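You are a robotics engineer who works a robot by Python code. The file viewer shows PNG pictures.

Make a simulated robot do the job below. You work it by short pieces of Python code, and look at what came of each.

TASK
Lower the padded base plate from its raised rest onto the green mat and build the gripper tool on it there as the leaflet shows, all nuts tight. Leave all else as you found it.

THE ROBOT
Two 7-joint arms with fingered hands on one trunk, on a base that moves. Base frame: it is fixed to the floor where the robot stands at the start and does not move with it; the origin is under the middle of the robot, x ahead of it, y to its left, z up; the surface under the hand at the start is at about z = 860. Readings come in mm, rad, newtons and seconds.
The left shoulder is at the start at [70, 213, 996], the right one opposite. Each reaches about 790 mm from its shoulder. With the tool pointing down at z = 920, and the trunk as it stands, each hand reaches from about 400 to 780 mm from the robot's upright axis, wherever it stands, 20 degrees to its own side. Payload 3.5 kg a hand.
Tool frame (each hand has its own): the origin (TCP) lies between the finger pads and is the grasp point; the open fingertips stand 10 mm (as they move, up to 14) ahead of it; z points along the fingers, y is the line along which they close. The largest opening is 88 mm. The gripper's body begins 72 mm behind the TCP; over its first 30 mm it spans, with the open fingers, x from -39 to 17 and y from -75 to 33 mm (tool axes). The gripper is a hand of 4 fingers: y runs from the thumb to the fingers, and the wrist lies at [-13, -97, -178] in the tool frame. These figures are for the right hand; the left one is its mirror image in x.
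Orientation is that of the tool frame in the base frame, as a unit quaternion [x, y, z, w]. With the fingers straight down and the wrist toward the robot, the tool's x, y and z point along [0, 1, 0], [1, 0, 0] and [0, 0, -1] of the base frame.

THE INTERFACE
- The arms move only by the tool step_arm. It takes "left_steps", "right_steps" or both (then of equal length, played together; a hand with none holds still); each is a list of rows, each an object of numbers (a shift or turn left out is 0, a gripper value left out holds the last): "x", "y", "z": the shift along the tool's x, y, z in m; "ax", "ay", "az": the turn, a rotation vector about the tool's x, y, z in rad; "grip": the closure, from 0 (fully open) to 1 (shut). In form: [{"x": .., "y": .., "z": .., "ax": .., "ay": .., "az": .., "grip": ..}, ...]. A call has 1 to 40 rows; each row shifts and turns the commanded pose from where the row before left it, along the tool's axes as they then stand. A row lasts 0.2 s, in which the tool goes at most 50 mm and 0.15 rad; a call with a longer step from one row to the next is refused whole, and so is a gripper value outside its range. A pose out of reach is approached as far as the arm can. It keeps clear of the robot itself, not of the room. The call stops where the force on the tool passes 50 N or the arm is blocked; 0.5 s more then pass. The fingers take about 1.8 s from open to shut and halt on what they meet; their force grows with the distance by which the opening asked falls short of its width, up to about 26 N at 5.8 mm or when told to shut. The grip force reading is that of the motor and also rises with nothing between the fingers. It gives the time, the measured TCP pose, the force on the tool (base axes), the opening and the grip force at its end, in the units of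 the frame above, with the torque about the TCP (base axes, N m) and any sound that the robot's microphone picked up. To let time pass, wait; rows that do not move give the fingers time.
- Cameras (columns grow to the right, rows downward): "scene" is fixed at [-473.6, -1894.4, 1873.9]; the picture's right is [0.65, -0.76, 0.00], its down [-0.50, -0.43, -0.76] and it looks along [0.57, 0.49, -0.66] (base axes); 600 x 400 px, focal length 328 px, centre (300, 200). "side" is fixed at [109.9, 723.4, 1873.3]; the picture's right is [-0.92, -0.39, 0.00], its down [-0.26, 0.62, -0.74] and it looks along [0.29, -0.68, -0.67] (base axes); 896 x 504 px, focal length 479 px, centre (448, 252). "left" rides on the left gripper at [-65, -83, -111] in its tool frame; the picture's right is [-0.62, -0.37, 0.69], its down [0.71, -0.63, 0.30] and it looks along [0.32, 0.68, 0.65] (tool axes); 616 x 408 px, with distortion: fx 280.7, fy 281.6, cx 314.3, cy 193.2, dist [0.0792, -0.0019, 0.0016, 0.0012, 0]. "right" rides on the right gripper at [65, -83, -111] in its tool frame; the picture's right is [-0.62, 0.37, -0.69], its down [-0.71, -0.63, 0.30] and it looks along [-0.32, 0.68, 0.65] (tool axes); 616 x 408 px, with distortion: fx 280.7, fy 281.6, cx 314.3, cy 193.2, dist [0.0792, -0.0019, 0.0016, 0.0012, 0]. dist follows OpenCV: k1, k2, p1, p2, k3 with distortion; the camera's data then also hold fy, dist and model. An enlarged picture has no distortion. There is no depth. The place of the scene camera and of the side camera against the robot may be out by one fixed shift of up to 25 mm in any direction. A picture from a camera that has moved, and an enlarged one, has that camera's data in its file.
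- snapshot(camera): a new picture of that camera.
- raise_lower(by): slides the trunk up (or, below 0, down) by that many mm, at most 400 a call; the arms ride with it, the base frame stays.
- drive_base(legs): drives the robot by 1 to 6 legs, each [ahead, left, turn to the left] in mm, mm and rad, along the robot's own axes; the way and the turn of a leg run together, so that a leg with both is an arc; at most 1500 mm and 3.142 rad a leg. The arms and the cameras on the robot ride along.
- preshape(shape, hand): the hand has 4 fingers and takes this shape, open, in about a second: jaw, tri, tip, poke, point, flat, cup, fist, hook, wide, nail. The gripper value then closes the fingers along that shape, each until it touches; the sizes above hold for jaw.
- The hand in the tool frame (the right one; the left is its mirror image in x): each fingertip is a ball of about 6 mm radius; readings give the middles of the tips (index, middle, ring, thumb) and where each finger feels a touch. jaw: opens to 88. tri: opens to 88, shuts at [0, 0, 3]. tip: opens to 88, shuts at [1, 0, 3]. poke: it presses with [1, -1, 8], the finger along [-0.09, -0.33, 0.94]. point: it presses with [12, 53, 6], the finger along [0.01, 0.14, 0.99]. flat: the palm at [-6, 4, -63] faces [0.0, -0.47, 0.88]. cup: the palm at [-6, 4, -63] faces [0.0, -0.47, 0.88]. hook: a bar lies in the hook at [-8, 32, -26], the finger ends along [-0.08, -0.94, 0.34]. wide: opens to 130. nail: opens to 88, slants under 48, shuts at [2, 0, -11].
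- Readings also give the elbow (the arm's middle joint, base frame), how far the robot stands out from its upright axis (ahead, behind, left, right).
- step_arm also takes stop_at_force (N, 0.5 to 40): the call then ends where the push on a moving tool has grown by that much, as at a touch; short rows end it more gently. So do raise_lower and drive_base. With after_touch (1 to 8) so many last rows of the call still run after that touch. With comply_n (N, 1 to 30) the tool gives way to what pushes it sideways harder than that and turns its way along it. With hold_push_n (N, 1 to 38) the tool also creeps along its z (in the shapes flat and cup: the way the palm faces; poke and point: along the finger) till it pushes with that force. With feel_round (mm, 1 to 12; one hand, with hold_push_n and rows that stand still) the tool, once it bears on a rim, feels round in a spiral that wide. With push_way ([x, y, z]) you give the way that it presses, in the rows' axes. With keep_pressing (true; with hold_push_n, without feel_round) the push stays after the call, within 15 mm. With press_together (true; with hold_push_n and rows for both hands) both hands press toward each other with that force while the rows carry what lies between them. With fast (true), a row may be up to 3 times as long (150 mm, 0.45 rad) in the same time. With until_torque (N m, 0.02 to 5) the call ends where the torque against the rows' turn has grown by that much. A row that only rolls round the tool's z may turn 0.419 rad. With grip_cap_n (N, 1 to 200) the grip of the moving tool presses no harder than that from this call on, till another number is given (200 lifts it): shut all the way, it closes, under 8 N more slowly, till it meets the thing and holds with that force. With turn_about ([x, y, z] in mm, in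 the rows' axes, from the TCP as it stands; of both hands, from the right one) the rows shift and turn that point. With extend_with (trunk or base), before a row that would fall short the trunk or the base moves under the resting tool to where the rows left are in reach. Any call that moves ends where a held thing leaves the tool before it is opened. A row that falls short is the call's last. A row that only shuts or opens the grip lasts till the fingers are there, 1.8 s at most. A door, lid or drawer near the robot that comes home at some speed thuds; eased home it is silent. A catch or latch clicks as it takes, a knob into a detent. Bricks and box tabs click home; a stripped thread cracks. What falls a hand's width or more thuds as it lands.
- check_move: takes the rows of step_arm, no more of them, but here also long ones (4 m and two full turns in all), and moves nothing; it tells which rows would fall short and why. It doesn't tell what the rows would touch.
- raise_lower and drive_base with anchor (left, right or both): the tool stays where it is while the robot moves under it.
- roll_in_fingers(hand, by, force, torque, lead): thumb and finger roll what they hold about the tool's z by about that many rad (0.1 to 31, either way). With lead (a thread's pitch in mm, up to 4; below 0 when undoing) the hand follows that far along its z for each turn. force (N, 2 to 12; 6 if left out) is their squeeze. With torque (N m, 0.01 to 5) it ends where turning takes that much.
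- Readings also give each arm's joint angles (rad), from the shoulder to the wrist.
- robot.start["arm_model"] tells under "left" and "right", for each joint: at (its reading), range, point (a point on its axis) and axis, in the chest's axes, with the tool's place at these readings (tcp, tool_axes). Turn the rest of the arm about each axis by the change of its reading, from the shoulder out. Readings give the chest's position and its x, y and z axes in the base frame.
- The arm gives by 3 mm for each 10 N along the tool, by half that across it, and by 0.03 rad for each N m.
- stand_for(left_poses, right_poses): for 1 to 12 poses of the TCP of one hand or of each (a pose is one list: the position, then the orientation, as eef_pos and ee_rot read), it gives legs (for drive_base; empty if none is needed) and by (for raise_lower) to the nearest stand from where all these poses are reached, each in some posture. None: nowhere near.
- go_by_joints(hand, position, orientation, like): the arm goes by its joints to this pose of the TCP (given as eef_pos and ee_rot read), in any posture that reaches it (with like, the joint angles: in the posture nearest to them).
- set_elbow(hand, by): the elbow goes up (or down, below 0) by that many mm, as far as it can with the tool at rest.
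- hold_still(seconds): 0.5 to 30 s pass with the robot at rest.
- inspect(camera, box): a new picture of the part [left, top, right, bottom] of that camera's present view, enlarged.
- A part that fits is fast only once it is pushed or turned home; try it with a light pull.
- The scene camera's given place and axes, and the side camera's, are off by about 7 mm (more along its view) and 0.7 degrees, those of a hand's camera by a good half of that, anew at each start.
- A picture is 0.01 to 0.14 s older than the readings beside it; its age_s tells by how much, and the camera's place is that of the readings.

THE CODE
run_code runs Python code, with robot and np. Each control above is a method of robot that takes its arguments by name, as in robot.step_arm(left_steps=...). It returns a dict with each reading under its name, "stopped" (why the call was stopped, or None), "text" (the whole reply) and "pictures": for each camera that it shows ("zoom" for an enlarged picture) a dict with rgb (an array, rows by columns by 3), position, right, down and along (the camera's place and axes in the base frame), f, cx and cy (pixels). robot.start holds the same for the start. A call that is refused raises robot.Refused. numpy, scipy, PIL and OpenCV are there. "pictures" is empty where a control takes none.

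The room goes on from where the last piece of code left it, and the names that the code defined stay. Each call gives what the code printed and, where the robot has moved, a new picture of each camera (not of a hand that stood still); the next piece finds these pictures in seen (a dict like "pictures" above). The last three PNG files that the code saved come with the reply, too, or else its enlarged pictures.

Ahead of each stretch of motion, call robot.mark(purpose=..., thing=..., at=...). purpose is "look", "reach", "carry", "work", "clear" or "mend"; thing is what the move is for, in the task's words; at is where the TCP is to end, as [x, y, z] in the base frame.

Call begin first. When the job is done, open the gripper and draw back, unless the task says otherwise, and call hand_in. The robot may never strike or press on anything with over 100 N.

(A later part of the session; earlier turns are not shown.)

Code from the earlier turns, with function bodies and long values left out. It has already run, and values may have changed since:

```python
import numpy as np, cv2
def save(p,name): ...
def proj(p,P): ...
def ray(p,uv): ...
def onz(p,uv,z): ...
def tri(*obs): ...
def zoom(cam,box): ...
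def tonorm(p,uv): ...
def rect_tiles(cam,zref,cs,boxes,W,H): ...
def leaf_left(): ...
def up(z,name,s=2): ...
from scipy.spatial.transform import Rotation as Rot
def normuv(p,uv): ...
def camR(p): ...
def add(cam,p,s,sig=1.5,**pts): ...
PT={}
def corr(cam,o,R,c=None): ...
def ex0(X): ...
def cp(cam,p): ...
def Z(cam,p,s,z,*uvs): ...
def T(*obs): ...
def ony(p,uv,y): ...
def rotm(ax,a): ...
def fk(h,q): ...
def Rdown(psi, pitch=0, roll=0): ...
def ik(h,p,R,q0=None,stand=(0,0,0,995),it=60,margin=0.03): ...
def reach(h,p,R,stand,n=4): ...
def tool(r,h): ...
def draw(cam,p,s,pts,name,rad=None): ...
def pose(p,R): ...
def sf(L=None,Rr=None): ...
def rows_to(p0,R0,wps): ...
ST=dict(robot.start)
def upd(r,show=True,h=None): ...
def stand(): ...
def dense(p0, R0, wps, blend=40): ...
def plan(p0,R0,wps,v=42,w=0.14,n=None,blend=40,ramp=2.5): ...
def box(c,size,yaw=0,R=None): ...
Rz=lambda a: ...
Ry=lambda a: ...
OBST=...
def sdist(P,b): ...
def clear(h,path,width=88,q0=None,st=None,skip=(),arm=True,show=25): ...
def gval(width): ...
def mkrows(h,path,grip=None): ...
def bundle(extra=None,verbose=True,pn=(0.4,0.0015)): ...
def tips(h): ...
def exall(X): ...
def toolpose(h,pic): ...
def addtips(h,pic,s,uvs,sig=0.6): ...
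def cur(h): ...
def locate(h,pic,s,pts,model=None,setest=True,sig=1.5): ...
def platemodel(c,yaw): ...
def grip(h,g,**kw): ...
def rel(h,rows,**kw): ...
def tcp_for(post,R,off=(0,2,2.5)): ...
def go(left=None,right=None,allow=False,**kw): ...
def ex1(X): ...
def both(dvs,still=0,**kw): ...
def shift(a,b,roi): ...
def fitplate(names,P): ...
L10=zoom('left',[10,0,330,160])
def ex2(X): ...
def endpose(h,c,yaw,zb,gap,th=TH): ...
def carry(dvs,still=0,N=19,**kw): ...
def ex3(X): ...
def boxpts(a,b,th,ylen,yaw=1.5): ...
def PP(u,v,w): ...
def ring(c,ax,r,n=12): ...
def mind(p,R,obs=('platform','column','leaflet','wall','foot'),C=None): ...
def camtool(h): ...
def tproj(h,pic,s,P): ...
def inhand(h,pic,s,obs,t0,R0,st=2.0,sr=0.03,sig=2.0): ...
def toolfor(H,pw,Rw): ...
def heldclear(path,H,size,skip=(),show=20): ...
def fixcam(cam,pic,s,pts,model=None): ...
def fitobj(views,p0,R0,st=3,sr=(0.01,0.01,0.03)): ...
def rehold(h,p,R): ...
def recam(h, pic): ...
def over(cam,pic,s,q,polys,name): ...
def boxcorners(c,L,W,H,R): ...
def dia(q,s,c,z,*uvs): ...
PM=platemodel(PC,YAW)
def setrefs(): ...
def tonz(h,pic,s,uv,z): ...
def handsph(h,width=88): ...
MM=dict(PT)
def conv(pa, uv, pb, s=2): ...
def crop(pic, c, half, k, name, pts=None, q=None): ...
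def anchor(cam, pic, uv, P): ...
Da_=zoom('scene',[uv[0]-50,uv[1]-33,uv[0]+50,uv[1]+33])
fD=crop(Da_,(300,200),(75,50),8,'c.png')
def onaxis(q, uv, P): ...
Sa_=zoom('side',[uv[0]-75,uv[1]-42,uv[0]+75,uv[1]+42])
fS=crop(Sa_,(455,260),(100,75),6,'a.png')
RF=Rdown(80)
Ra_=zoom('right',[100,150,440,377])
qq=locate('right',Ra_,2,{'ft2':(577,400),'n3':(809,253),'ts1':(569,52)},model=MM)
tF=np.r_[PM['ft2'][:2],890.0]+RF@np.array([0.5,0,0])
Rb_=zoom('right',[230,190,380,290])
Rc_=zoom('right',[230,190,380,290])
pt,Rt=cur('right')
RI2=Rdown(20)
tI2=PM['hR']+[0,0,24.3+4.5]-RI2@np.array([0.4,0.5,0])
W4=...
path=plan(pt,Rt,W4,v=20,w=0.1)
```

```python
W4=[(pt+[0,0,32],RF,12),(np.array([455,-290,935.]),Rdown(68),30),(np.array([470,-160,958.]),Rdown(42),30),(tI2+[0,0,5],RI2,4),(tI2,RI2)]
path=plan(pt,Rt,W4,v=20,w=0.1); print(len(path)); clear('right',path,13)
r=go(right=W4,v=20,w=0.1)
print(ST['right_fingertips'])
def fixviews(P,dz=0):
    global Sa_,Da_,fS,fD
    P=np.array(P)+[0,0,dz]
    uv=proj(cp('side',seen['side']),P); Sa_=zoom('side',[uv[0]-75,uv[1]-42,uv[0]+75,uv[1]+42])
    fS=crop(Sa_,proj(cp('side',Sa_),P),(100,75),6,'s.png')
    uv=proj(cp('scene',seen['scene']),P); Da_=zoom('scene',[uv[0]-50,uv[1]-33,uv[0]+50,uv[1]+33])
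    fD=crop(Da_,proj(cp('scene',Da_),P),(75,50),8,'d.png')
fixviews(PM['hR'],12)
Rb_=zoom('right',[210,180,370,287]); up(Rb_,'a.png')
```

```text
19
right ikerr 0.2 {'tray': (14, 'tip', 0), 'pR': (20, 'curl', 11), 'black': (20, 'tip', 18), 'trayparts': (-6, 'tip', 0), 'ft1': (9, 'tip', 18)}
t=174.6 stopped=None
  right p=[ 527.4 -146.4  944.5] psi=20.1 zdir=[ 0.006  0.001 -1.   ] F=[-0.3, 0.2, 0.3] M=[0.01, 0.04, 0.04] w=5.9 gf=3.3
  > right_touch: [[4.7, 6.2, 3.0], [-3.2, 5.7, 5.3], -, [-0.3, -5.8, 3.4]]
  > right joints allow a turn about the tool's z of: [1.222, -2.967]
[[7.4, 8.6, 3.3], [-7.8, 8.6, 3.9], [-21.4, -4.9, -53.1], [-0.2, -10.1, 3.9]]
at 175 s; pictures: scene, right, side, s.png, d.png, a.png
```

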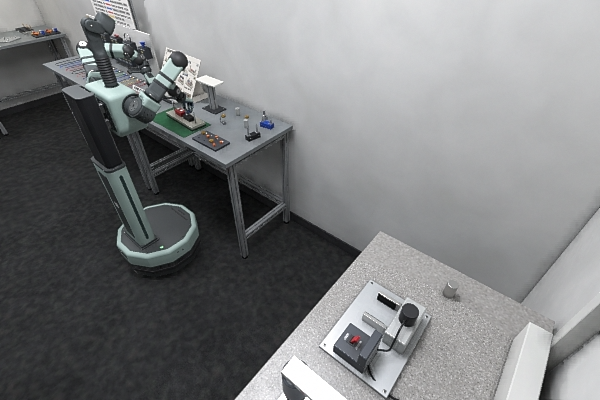

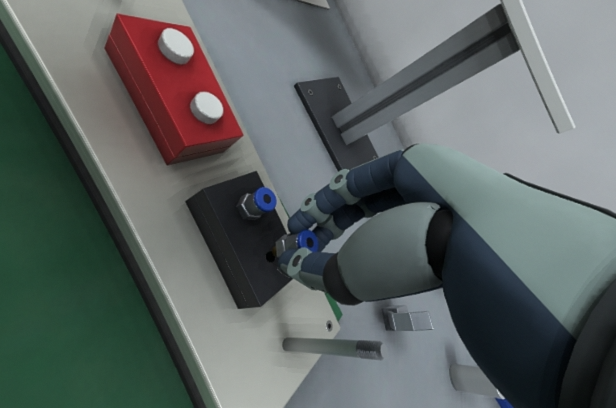

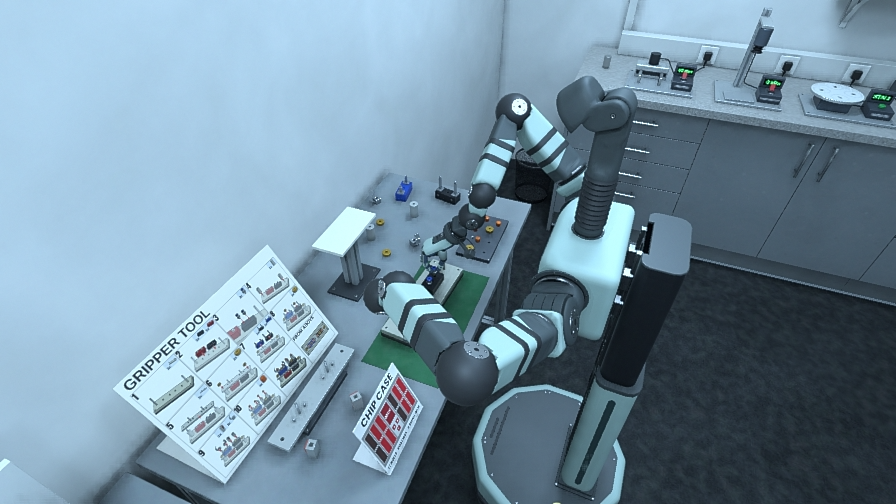

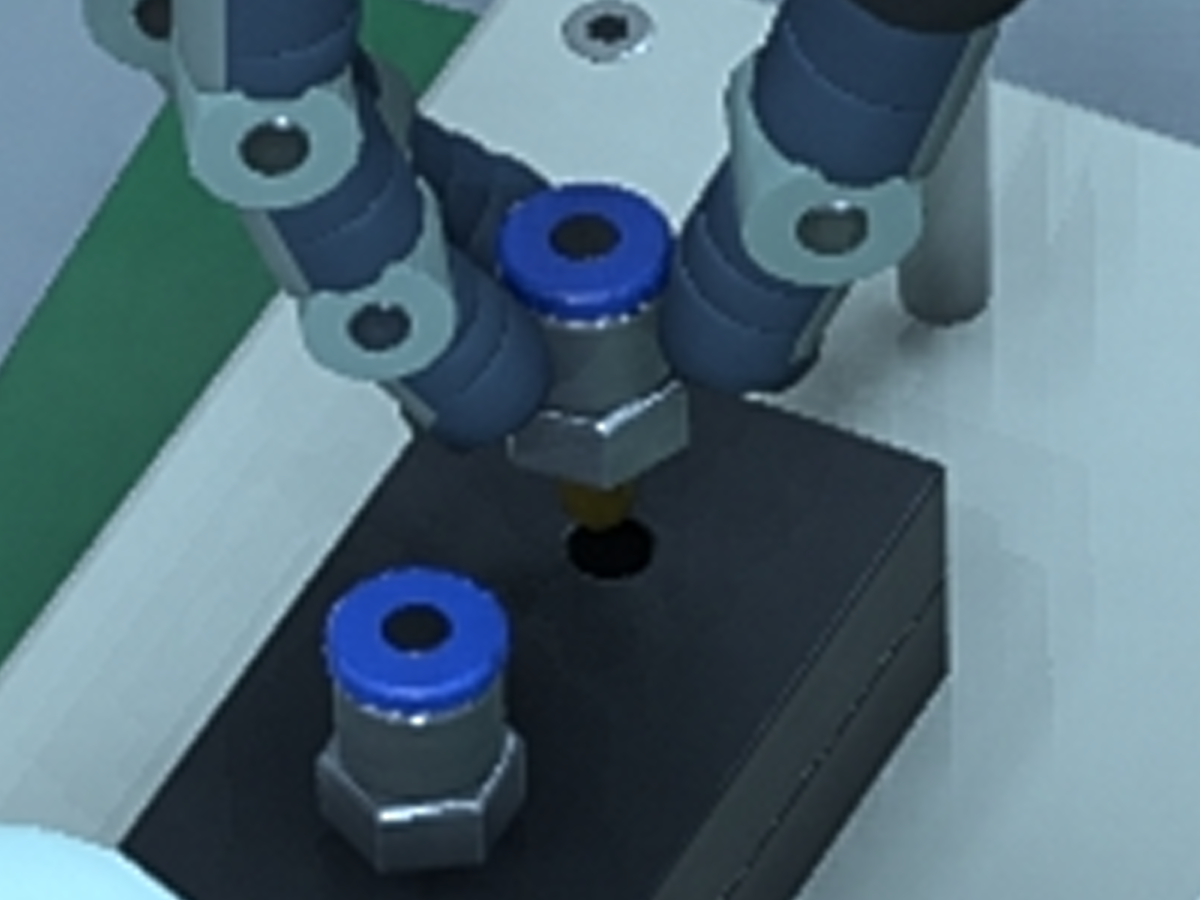

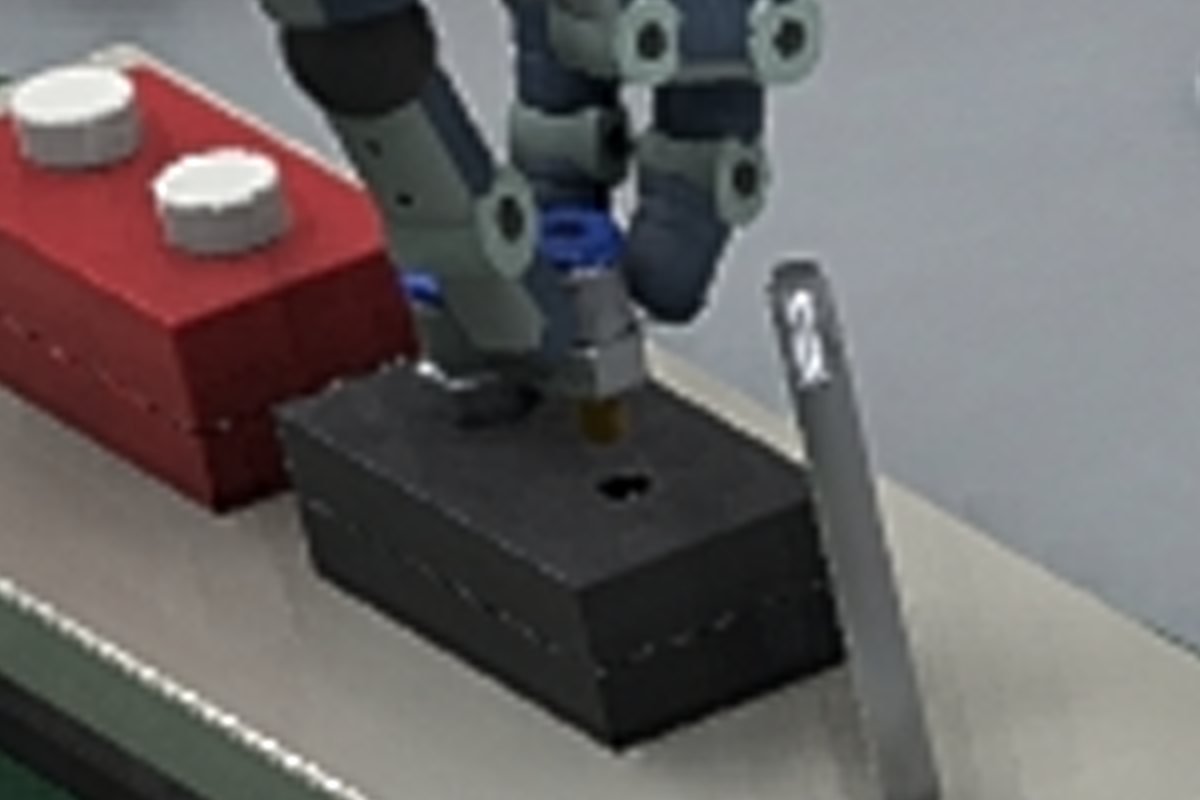

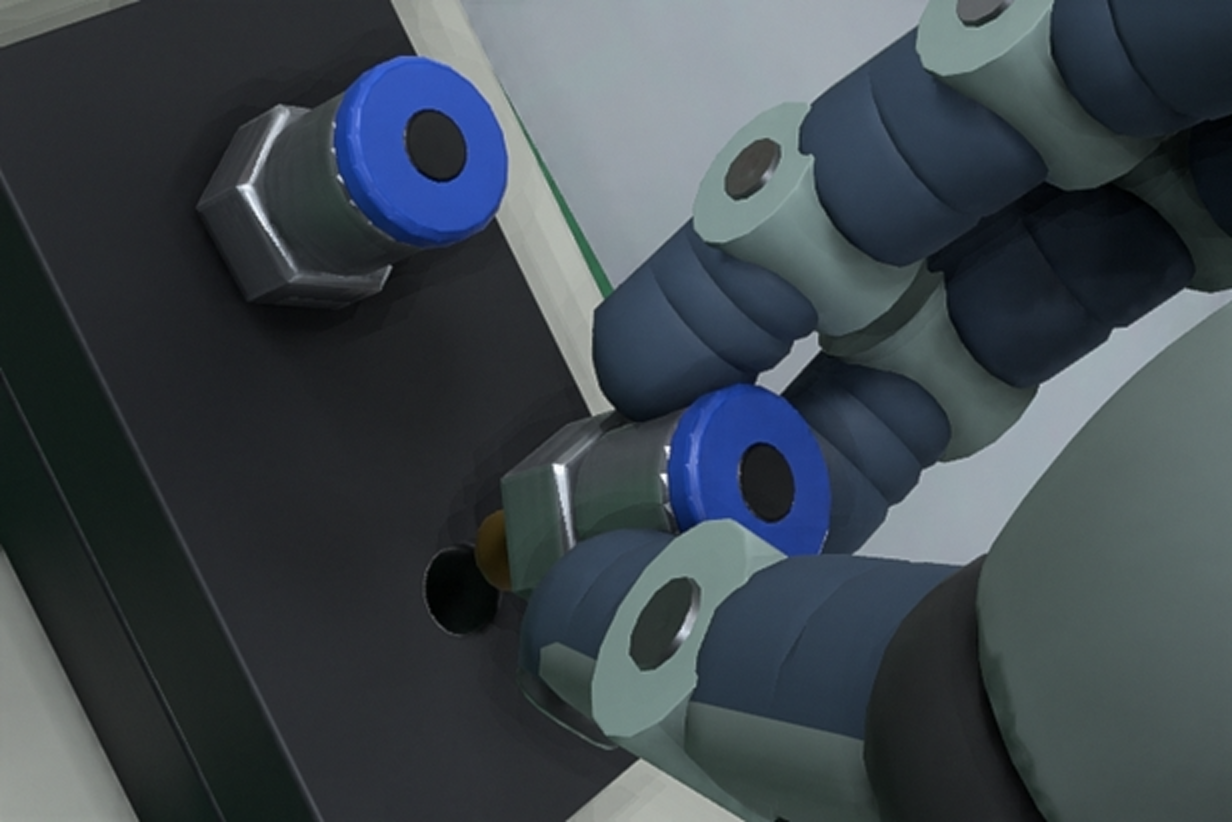

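```python
qS=anchor('side',Sa_,fS(610,549),PM['hR']); qD=anchor('scene',Da_,fD(625,487),PM['hR'])
qq=locate('right',Rb_,2,{'hR':(461,589)},model=PM,setest=False)
tipw=tri((qS,np.array(fS(598,506))),(qD,np.array(fD(603,435))),(qq,np.array([506,550])/2)); print(tipw)
colw=tri((qS,np.array(fS(585,236))),(qD,np.array(fD(570,229))),(qq,np.array([767,481])/2)); print(colw)
print(PM['hR'])
```

```text
right shift [0.4 0.8 0.1] [ 0.01 -0.    0.01] res 0.0 tool [ 526.4 -143.9  946. ] reading [527.4, -146.4, 944.5]
(array([ 527.4, -143.2,  921.1]), [np.float64(0.1), np.float64(0.2), np.float64(0.3)])
(array([ 528.5, -144. ,  949.4]), [np.float64(0.3), np.float64(0.3), np.float64(0.2)])
[ 527.46015379 -145.25158691  914.2       ]
at 175 s; pictures: none, as the robot has not moved
```

```python
def align(h,bot,top,tgt,gain=1.0):
    pt,Rt=cur(h); a=np.array(top,float)-bot; a/=np.linalg.norm(a)
    dR=Rot.from_rotvec(np.cross(a,[0,0,1])*gain).as_matrix()
    return np.array(tgt,float)+dR@(pt-bot),dR@Rt
p1,R1=align('right',tipw[0],colw[0],PM['hR']+[0,0,3],0.8)
robot.mark(purpose='work',thing='second fitting',at=[float(x) for x in p1-[0,0,12]])
r=go(right=[(p1,R1,1),(p1-[0,0,14],R1)],v=2.2,w=0.03,stop_at_force=4,allow=True)
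print(ST['right_fingertips'])
fixviews(PM['hR'],12)
```

```text
t=177.4 stopped=stopped in row 11 (right hand): the force on the tool changed by as much as was asked; the commanded pose now lies on the row's line, as far along as the tool got
  right p=[ 527.2 -146.8  929.1] psi=20.1 zdir=[ 0.034 -0.024 -0.999] F=[-1.5, -0.4, -0.1] M=[0.02, 0.02, -0.01] w=8.3 gf=4.0
  > right_touch: [[4.7, 6.3, 2.7], [-3.7, 6.3, 5.6], -, [0.5, -5.9, 1.9]]
  > right joints allow a turn about the tool's z of: [1.047, -2.967]
  > heard: snap
  > stopped in row 11 (right hand): the force on the tool changed by as much as was asked; the commanded pose now lies on the row's line, as far along as the tool got
  est reset [0.7 0.6 4. ]
[[6.6, 8.4, 3.2], [-7.8, 8.6, 3.9], [-21.3, -4.0, -52.9], [0.5, -10.4, 2.6]]
at 177 s; pictures: scene, right, side, s.png, d.png
```

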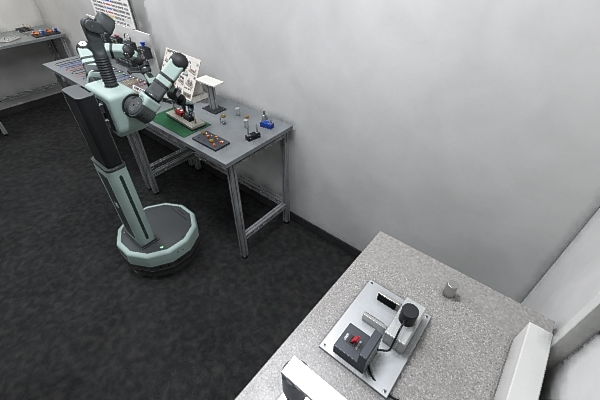

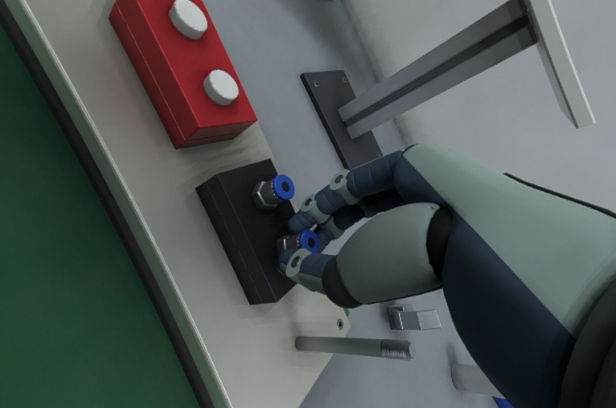

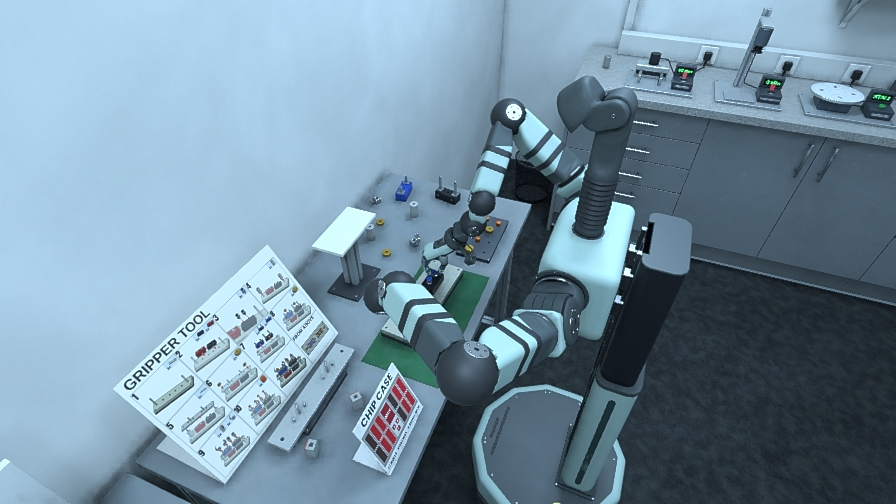

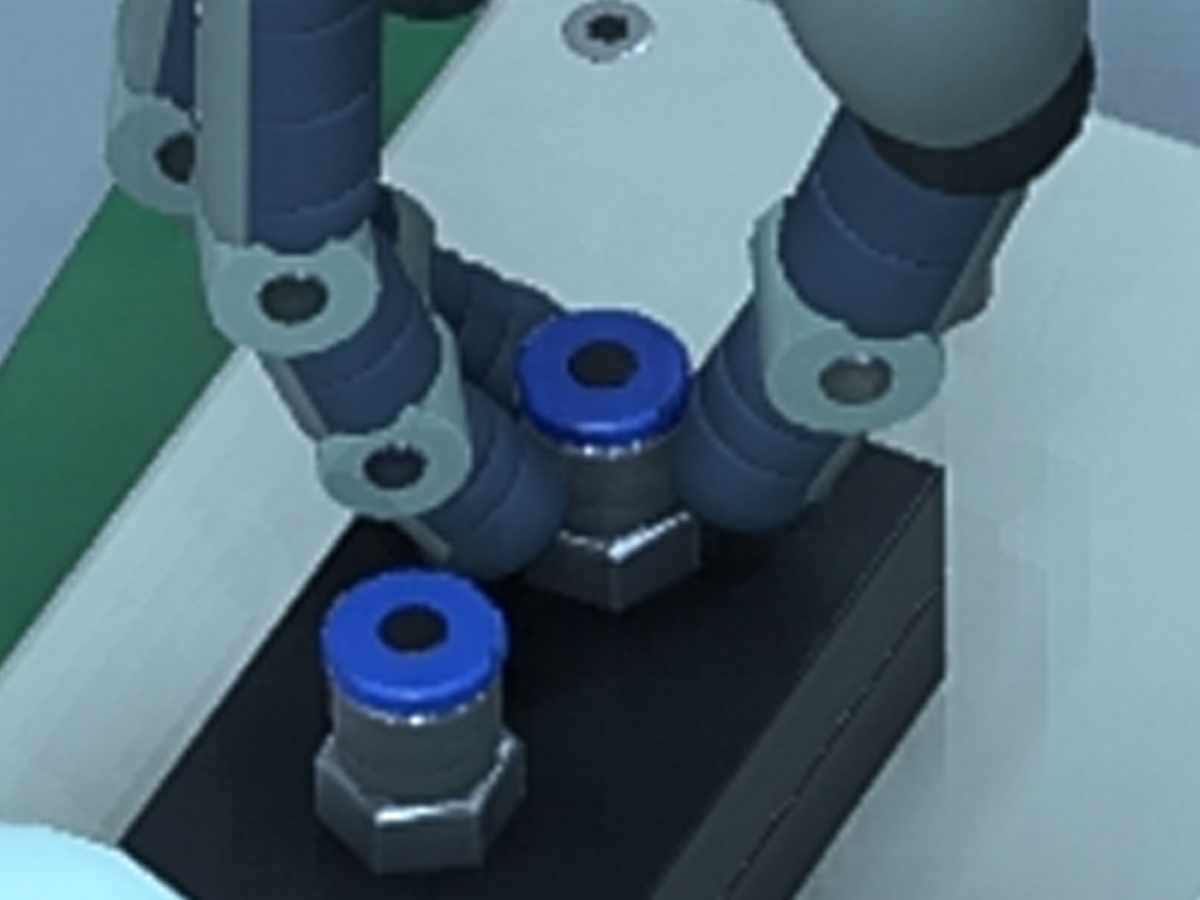

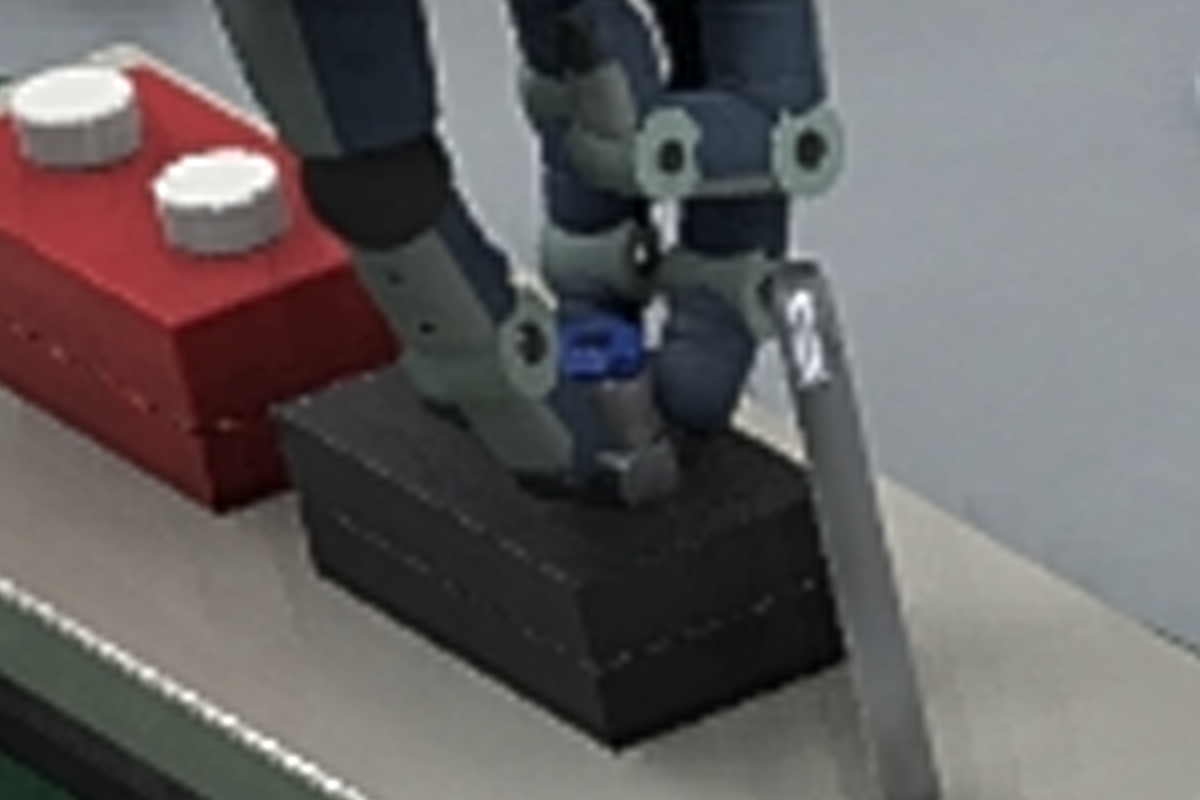

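```python
print(onaxis(qS,fS(603,362),PM['hR']))
OBST['ft2']=box(PM['hR']+[0,0,10],(15,15,20.4))
def scan(h,P,psis,width=50,st=None,pitch=0,roll=0):
    out=[]
    for ps in psis:
        R=Rdown(ps,pitch,roll); q=np.array(ST[h+'_joint angles']); p0,R0=cur(h)
        for a in plan(p0,R0,[(np.array(P,float)+[0,0,80],R),(np.array(P,float),R)],v=60,w=0.2): q,e,J=ik(h,a[0],a[1],q,st or stand())
        C,rad,nm=handsph(h,width); X=np.array(P)+C@R.T
        X=np.vstack([X,[J[4]+(J[3]-J[4])*t for t in np.linspace(0,1,6)]]); rad=np.r_[rad,40,44,46,46,46,50]
        d={k:(sdist(X,b)-rad).min() for k,b in OBST.items()}; d={k:round(v) for k,v in d.items() if v<20}
        print('  psi',ps,'err %.1f'%e,'d',round(np.linalg.norm(J[4]-J[0])),q.round(2),d)
for nme,P in (('s1',[810,-269,904]),('s2',[735,-432,904]),('pL hi',np.r_[PM['postL'][:2],1015]),('pL lo',np.r_[PM['postL'][:2],933]),('pR',np.r_[PM['postR'][:2],933])):
    print(nme); scan('right',P,(-20,0,20,40,60,80))
```

```text
[ 527.57 -145.2   934.9 ]
s1
  psi -20 err 0.3 d 492 [ 1.8  -0.03  0.65  0.75  0.83 -0.19 -0.21] {'platform': 3, 's1': 7}
  psi 0 err 0.3 d 487 [ 1.84  0.12  0.7   0.91  0.62 -0.17 -0.52] {'s1': 10}
  psi 20 err 0.3 d 494 [ 1.82  0.21  0.72  0.89  0.43 -0.32 -0.85] {'s1': 7}
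  psi 40 err 0.0 d 512 [ 1.74  0.21  0.71  0.69  0.29 -0.62 -1.15] {'s1': 4}
  psi 60 err 8.7 d 527 [ 1.59  0.13  0.6   0.32  0.   -1.02 -1.23] {'s1': 6}
  psi 80 err 38.9 d 526 [ 1.49  0.07  0.67  0.06 -0.   -1.35 -1.53] {'s1': 9}
s2
  psi -20 err 0.0 d 446 [ 2.05  0.53  0.61  1.42  0.71  0.11 -0.32] {'s2': 7}
  psi 0 err 0.0 d 453 [ 2.05  0.66  0.61  1.42  0.51  0.   -0.73] {'s2': 10}
  psi 20 err 0.0 d 470 [ 2.02  0.71  0.62  1.33  0.37 -0.23 -1.09] {'s2': 7}
  psi 40 err 0.0 d 494 [ 1.94  0.7   0.64  1.16  0.28 -0.54 -1.4 ] {'s2': 4}
  psi 60 err 0.0 d 521 [ 1.84  0.61  0.64  0.89  0.21 -0.91 -1.65] {'s2': 6}
  psi 80 err 0.2 d 545 [ 1.62  0.44  0.63  0.38  0.1  -1.39 -1.84] {'s2': 9}
pL hi
  psi -20 err 46.6 d 376 [ 2.24 -0.37  1.35  1.44  1.44 -0.12  0.54] {}
  psi 0 err 9.1 d 381 [ 2.14 -0.37  1.44  1.41  1.44  0.05  0.21] {}
  psi 20 err 0.0 d 354 [ 2.37 -0.3   1.19  1.6   0.93 -0.09  0.08] {}
  psi 40 err 0.0 d 349 [ 2.31 -0.16  1.17  1.67  0.74 -0.06 -0.28] {}
  psi 60 err 0.0 d 358 [ 2.24 -0.06  1.15  1.65  0.56 -0.16 -0.68] {}
  psi 80 err 0.0 d 378 [ 2.18 -0.03  1.11  1.56  0.42 -0.37 -1.03] {}
pL lo
  psi -20 err 52.8 d 374 [ 1.98 -0.37  1.31  1.45  1.44  0.11  0.57] {'pL': 11, 'red': 18}
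  psi 0 err 14.4 d 377 [ 1.89 -0.37  1.39  1.43  1.44  0.29  0.24] {'pL': 11}
  psi 20 err 0.1 d 351 [ 2.18 -0.37  1.09  1.62  0.9   0.1   0.12] {'pL': 10}
  psi 40 err 0.0 d 346 [ 2.14 -0.22  1.07  1.68  0.68  0.13 -0.29] {'pL': 10, 'red': 12}
  psi 60 err 0.0 d 355 [ 2.07 -0.11  1.05  1.66  0.49  0.02 -0.72] {'pL': 11, 'red': 6}
  psi 80 err 0.0 d 375 [ 2.02 -0.07  1.02  1.57  0.35 -0.22 -1.1 ] {'pL': 11, 'red': 3}
pR
  psi -20 err 0.0 d 250 [ 2.32 -0.    0.93  2.23  1.15  0.15  0.87] {'pR': 11}
  psi 0 err 0.0 d 242 [2.32 0.17 0.9  2.32 1.   0.35 0.44] {'pR': 11}
  psi 20 err 0.0 d 251 [ 2.28  0.41  0.86  2.34  0.78  0.41 -0.14] {'pR': 10}
  psi 40 err 0.0 d 273 [ 2.24  0.6   0.84  2.3   0.57  0.28 -0.73] {'pR': 10, 'black': 15, 'ft2': 20}
  psi 60 err 0.0 d 299 [ 2.2   0.69  0.82  2.2   0.44  0.03 -1.17] {'pR': 11, 'black': 12, 'ft2': 13}
  psi 80 err 0.0 d 327 [ 2.18  0.67  0.8   2.07  0.37 -0.26 -1.51] {'pR': 11, 'black': 12, 'ft2': 11}
at 177 s; pictures: none, as the robot has not moved
```

```python
pt,Rt=cur('right')
RS=Rdown(15); hov=np.array([810,-269,940.])
W=[(pt+[3,0,45],Rdown(20),20),(np.array([660,-235,985.]),Rdown(17),60),(hov+[-15,0,20],RS,20),(hov,RS)]
path=plan(pt,Rt,W); clear('right',path[:2],26); clear('right',path[2:],50)
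robot.mark(purpose='clear',thing='second fitting',at=[float(x) for x in W[0][0]])
grip('right',gval(25))
robot.mark(purpose='reach',thing='first spacer',at=[810,-269,904])
r=go(right=W,gr=lambda u: gval(25) if u<0.9 else gval(50))
Ra_=zoom('right',[170,150,430,323]); up(Ra_,'a.png')
fixviews(PT['s1'],-10)
print(PT['s1'],proj(recam('right',Ra_),PT['s1'])*2)
```

```text
right ikerr 0.0 {'black': (21, 'tip', 0), 'ft1': (11, 'tip', 0), 'ft2': (6, 'tip', 0)}
right ikerr 0.1 {'pR': (15, 'tip', 0), 's1': (24, 'tip', 8)}
t=178.8 stopped=None
  right p=[ 527.7 -146.7  929.1] psi=20.1 zdir=[ 0.034 -0.024 -0.999] F=[0.4, 0.0, 0.6] M=[0.01, -0.01, -0.01] w=24.5 gf=0.1
  > left_mean force: [-0.09, -0.19, 0.11]
  > right_mean force: [-0.26, 0.0, 0.17]
  > right joints allow a turn about the tool's z of: [1.047, -2.967]
  tips [[6.5, 18.2, 2.8], [-8.0, 17.6, 2.8], [-20.9, -6.3, -47.4], [0.8, -18.8, 3.5]]
t=181.5 stopped=None
  right p=[ 810.3 -270.7  939. ] psi=15.3 zdir=[ 0.002  0.003 -1.   ] F=[-0.2, -0.8, -0.4] M=[0.0, 0.02, 0.0] w=48.5 gf=0.0
  > right joints allow a turn about the tool's z of: [0.698, -0.698]
[ 809.59427469 -269.36848084  911.19793512] [474.93734365 504.94763936]
at 181 s; pictures: scene, right, side, a.png, s.png, d.png
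```

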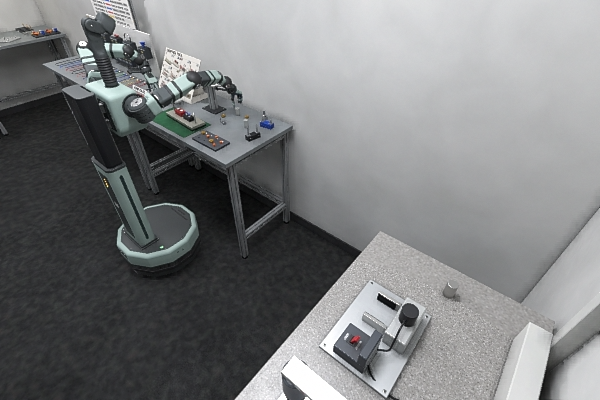

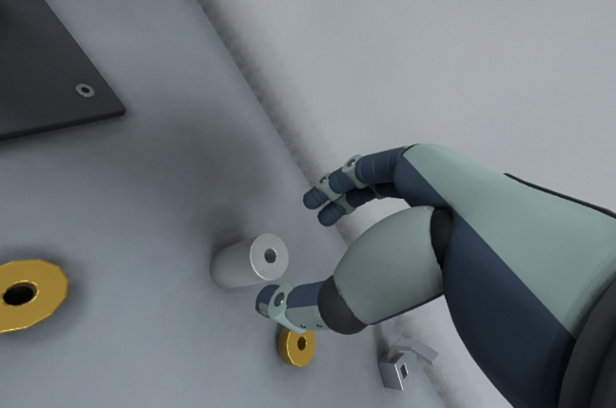

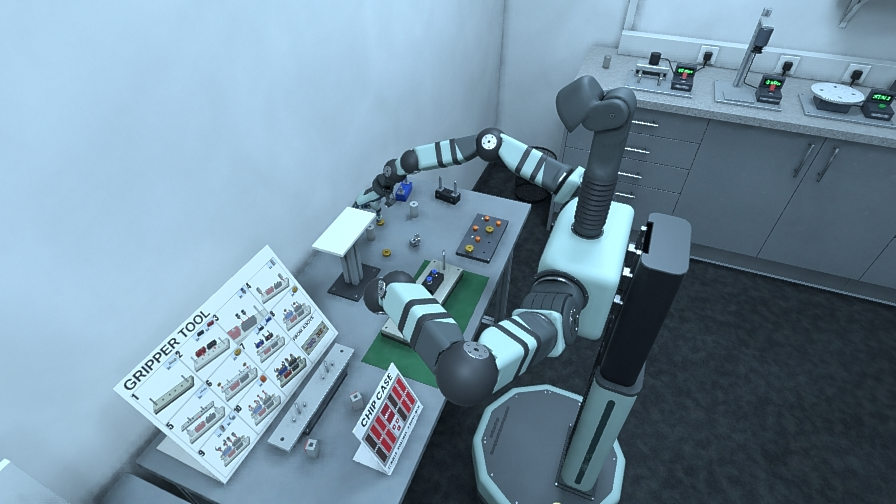

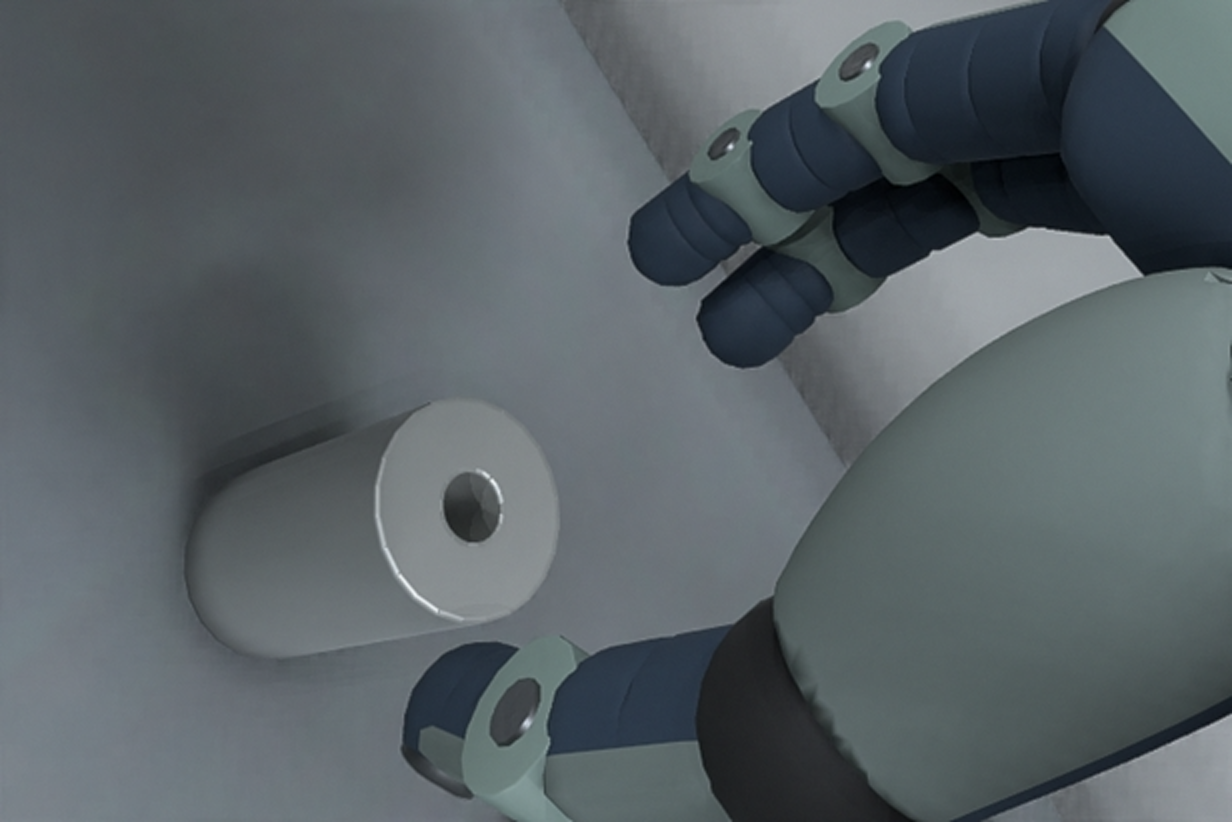

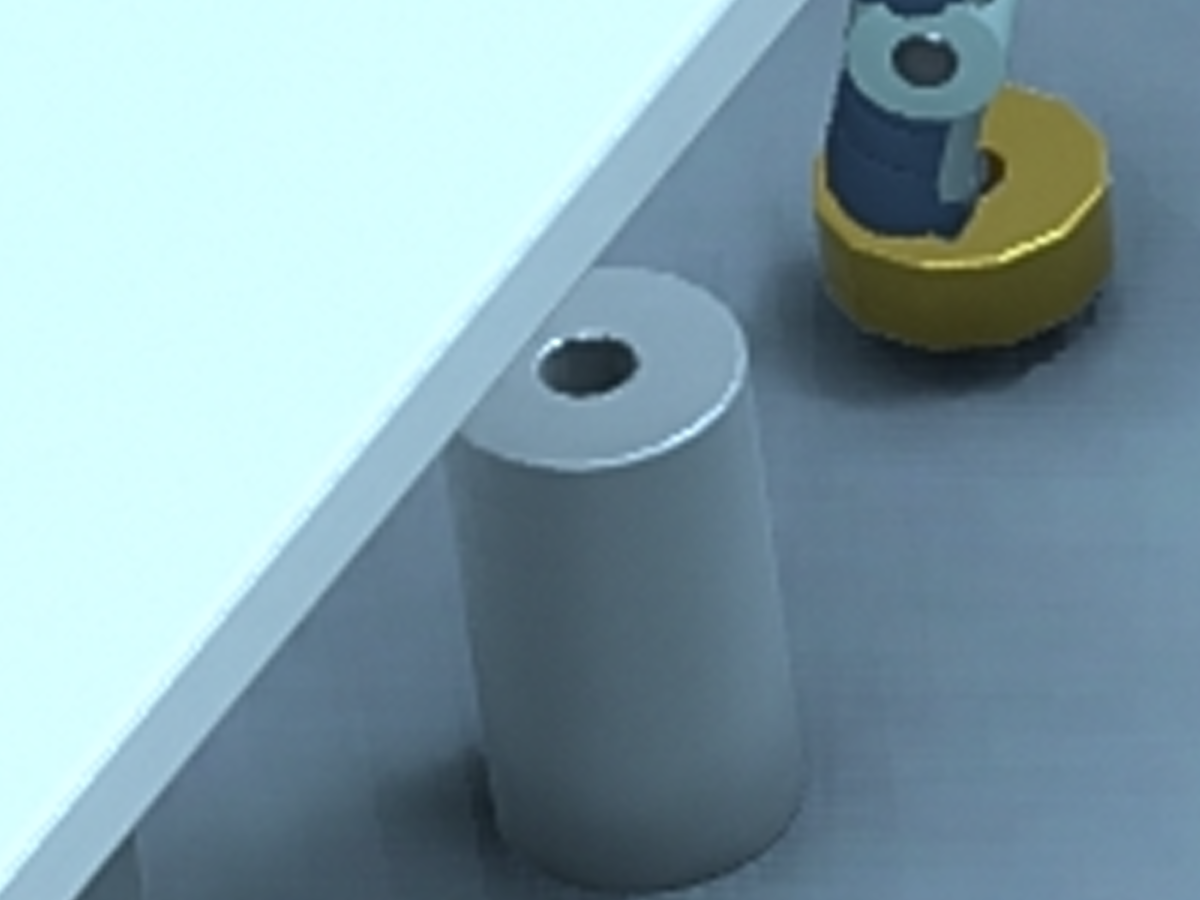

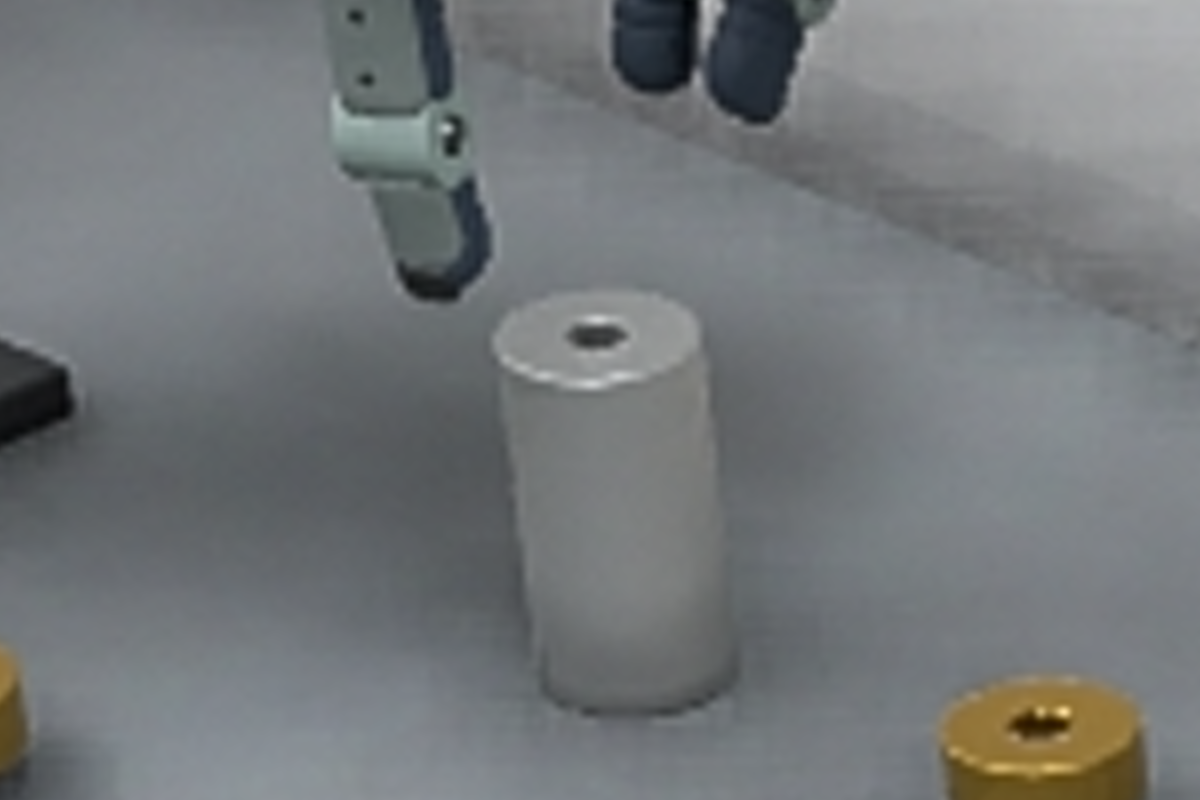

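```python
SAV={}
SAV['h2a']=zoom('right',[355,325,460,395]); SAV['n1a']=zoom('right',[0,240,150,340]); SAV['s1a']=Ra_
SAV['h2a_q']=recam('right',SAV['h2a']); up(SAV['h2a'],'b.png')
qq=locate('right',Ra_,2,{'s1':(472,507)})
tS=np.r_[PT['s1'][:2],901]+RS@np.array([0.5,0,0])
r=go(right=[(tS+[0,0,20],RS,5),(tS,RS)],v=14,gr=gval(46))
grip('right',1.0,grip_cap_n=10)
Rb_=zoom('right',[210,180,370,287]); up(Rb_,'a.png')
```

```text
right shift [1.7 0.2 1.1] [-0.   -0.02  0.01] res 0.1 tool [ 809.5 -268.7  941.4] reading [810.3, -270.7, 939.0]
t=182.9 stopped=None
  right p=[ 808.9 -268.7  898.5] psi=14.6 zdir=[ 0.001  0.002 -1.   ] F=[-0.1, -1.2, 0.2] M=[0.0, -0.02, 0.0] w=45.0 gf=0.1
  > right joints allow a turn about the tool's z of: [0.698, -0.524]
t=184.4 stopped=None
  right p=[ 808.8 -269.2  898.8] psi=14.6 zdir=[ 0.001  0.002 -1.   ] F=[-0.8, 0.0, 0.1] M=[0.01, 0.04, 0.03] w=22.3 gf=10.2
  > left_mean force: [-0.06, 0.01, 0.34]
  > right_mean force: [-0.01, 0.17, 0.18]
  > right_touch: [[6.8, 12.1, 2.8], [-5.3, 12.4, 3.7], -, [0.2, -13.5, 2.1]]
  > right joints allow a turn about the tool's z of: [0.698, -0.524]
  tips [[7.5, 16.0, 3.2], [-7.7, 16.3, 3.5], [-21.1, -5.3, -48.0], [-0.1, -18.0, 1.6]]
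at 184 s; pictures: scene, right, side, b.png, a.png
```

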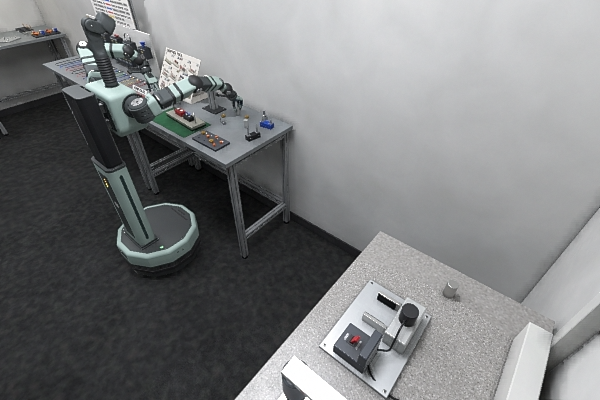

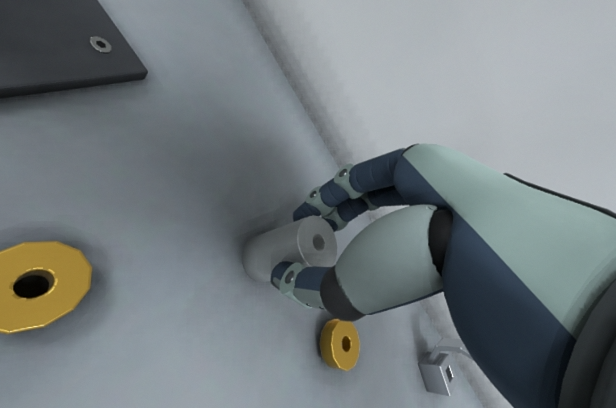

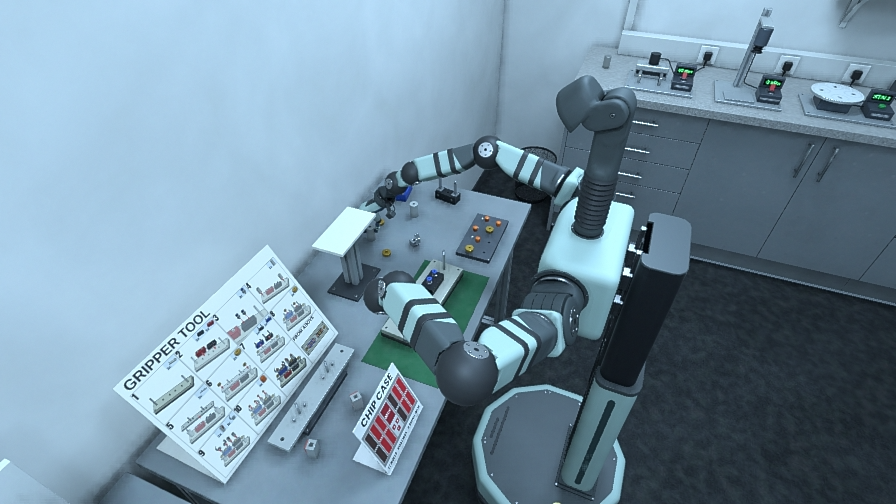

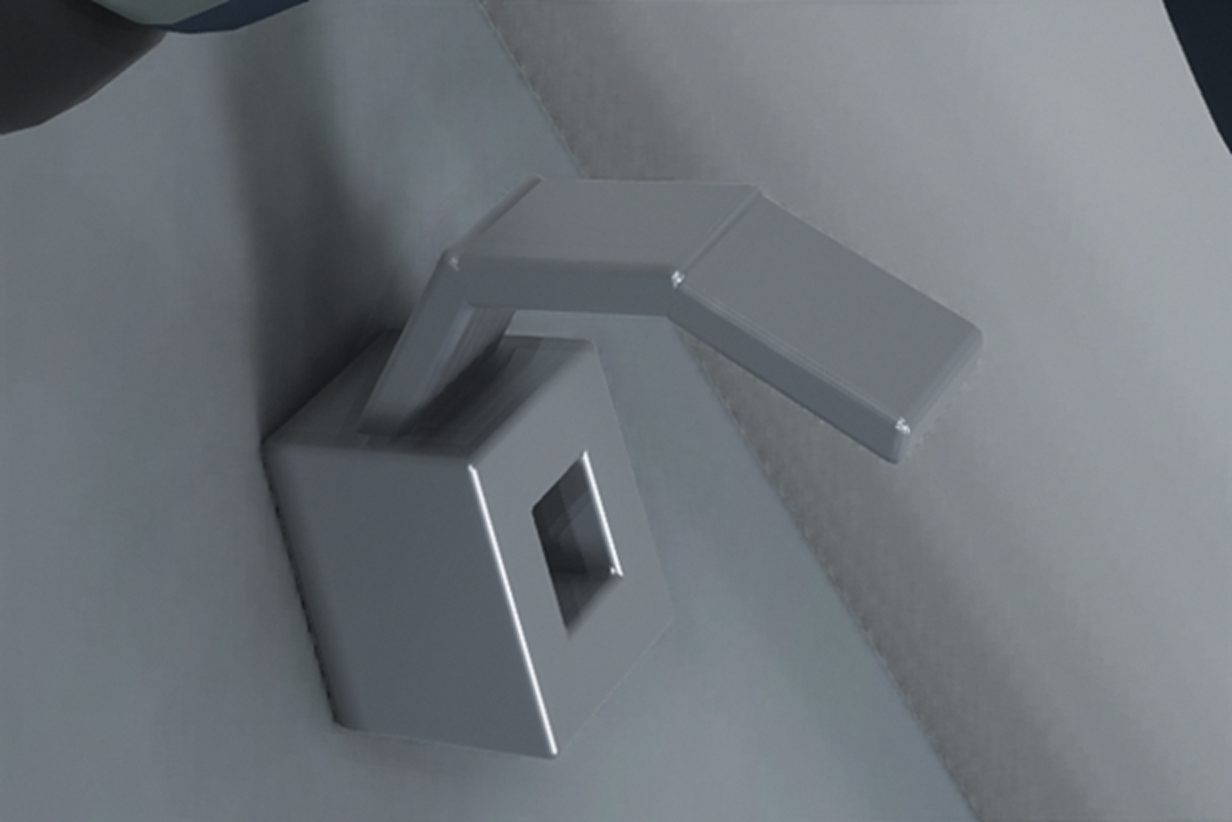

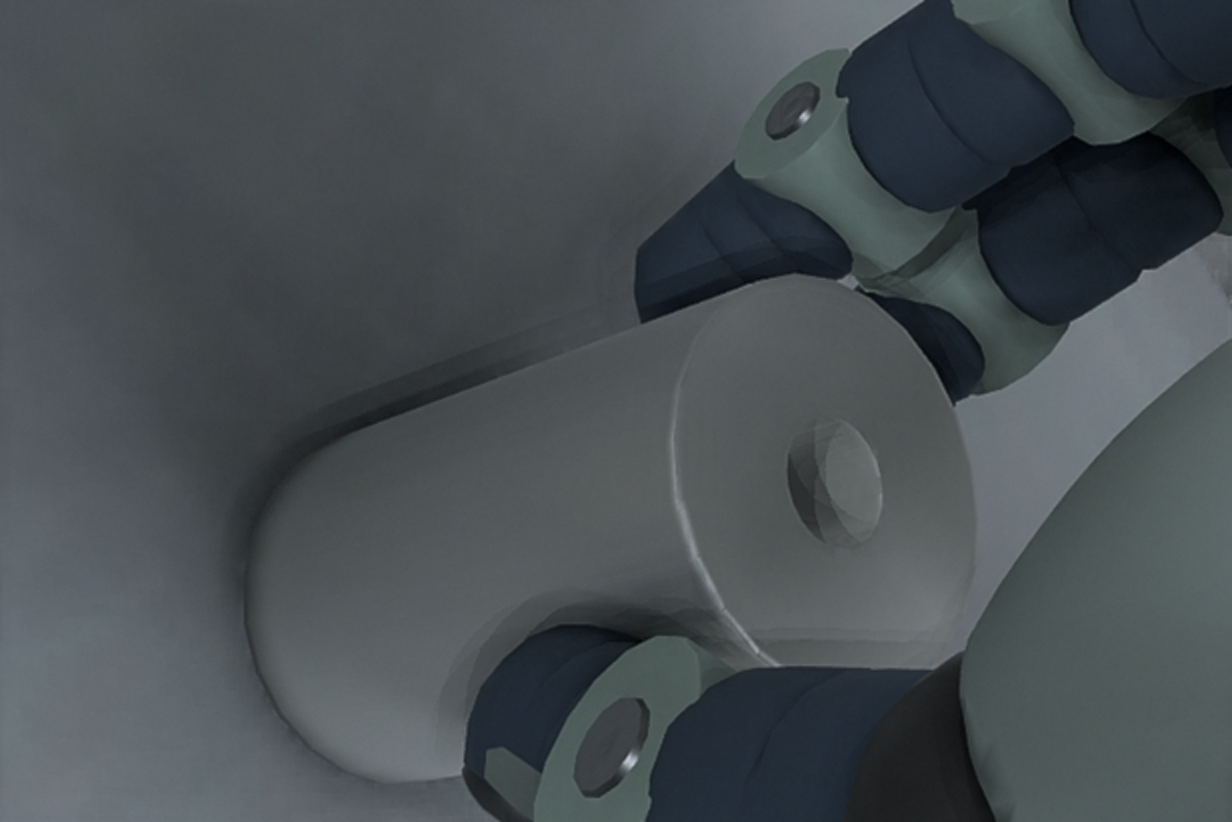

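```python
print(tonz('right',Rb_,2,(835,483),-10.3).round(1))
up(L10,'a.png')
TPc=(PT['thL']+PT['thR'])/2; d_=PT['thL']-PT['thR']; print(TPc,d_,np.linalg.norm(d_),PT['tsL'],PT['tsR'])
TPyaw=np.degrees(np.arctan2(d_[1],d_[0]))%180-90; print(TPyaw)
pt,Rt=cur('right'); RP=Rdown(38)
tP=PM['postL']+[0,0,39.7+5]
WR_=[(pt+[-10,0,70],RS,30),(np.array([660,-235,1015.]),Rdown(22),80),(tP+[15,-40,20],RP,30),(tP+[0,0,6],RP,4),(tP,RP)]
pl,Rl=cur('left'); RT=Rdown(TPyaw)
WL_=[(np.array([540,190,1040.]),Rdown(-45),60),(TPc+[0,0,95],RT,30),(TPc+[0,0,45],RT)]
OBST.pop('s1')
path=plan(pt,Rt,WR_,v=36); print(len(path)); clear('right',path,28); heldclear(path,(np.array([0,0,39.7]),np.diag([1,-1,-1.])),(28,28,50))
path=plan(pl,Rl,WL_); print(len(path)); q=clear('left',path,75); clear('left',plan(*WL_[-1],[(TPc+[0,0,-2],RT)]),70,q0=q)
r=go(right=WR_,left=WL_,v=36,dry=True)
```

```text
[ -1.1   0.5 -10.3]
[637.85905452 284.55356288 893.35770163] [-6.80901737e+00  2.44051699e+02  3.51434213e-02] 244.1466689757989 [636.47893424 342.22102029 934.97146321] [639.56901171 226.56332942 934.67198372]
1.59813179032912
17
right ikerr 0.2 {}
held {'table': (13, 0), 'pL': (5, 16)}
15
left ikerr 0.3 {'topplate': (24, 'tip', 14)}
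left ikerr 0.2 {'table': (21, 'tip', 2), 'leaflet': (16, 'tip', 2), 'topplate': (3, 'curl', 2), 'leafflap': (22, 'tip', 2)}
17 rows; ['every row is in reach']
at 184 s; pictures: scene, side, a.png
```

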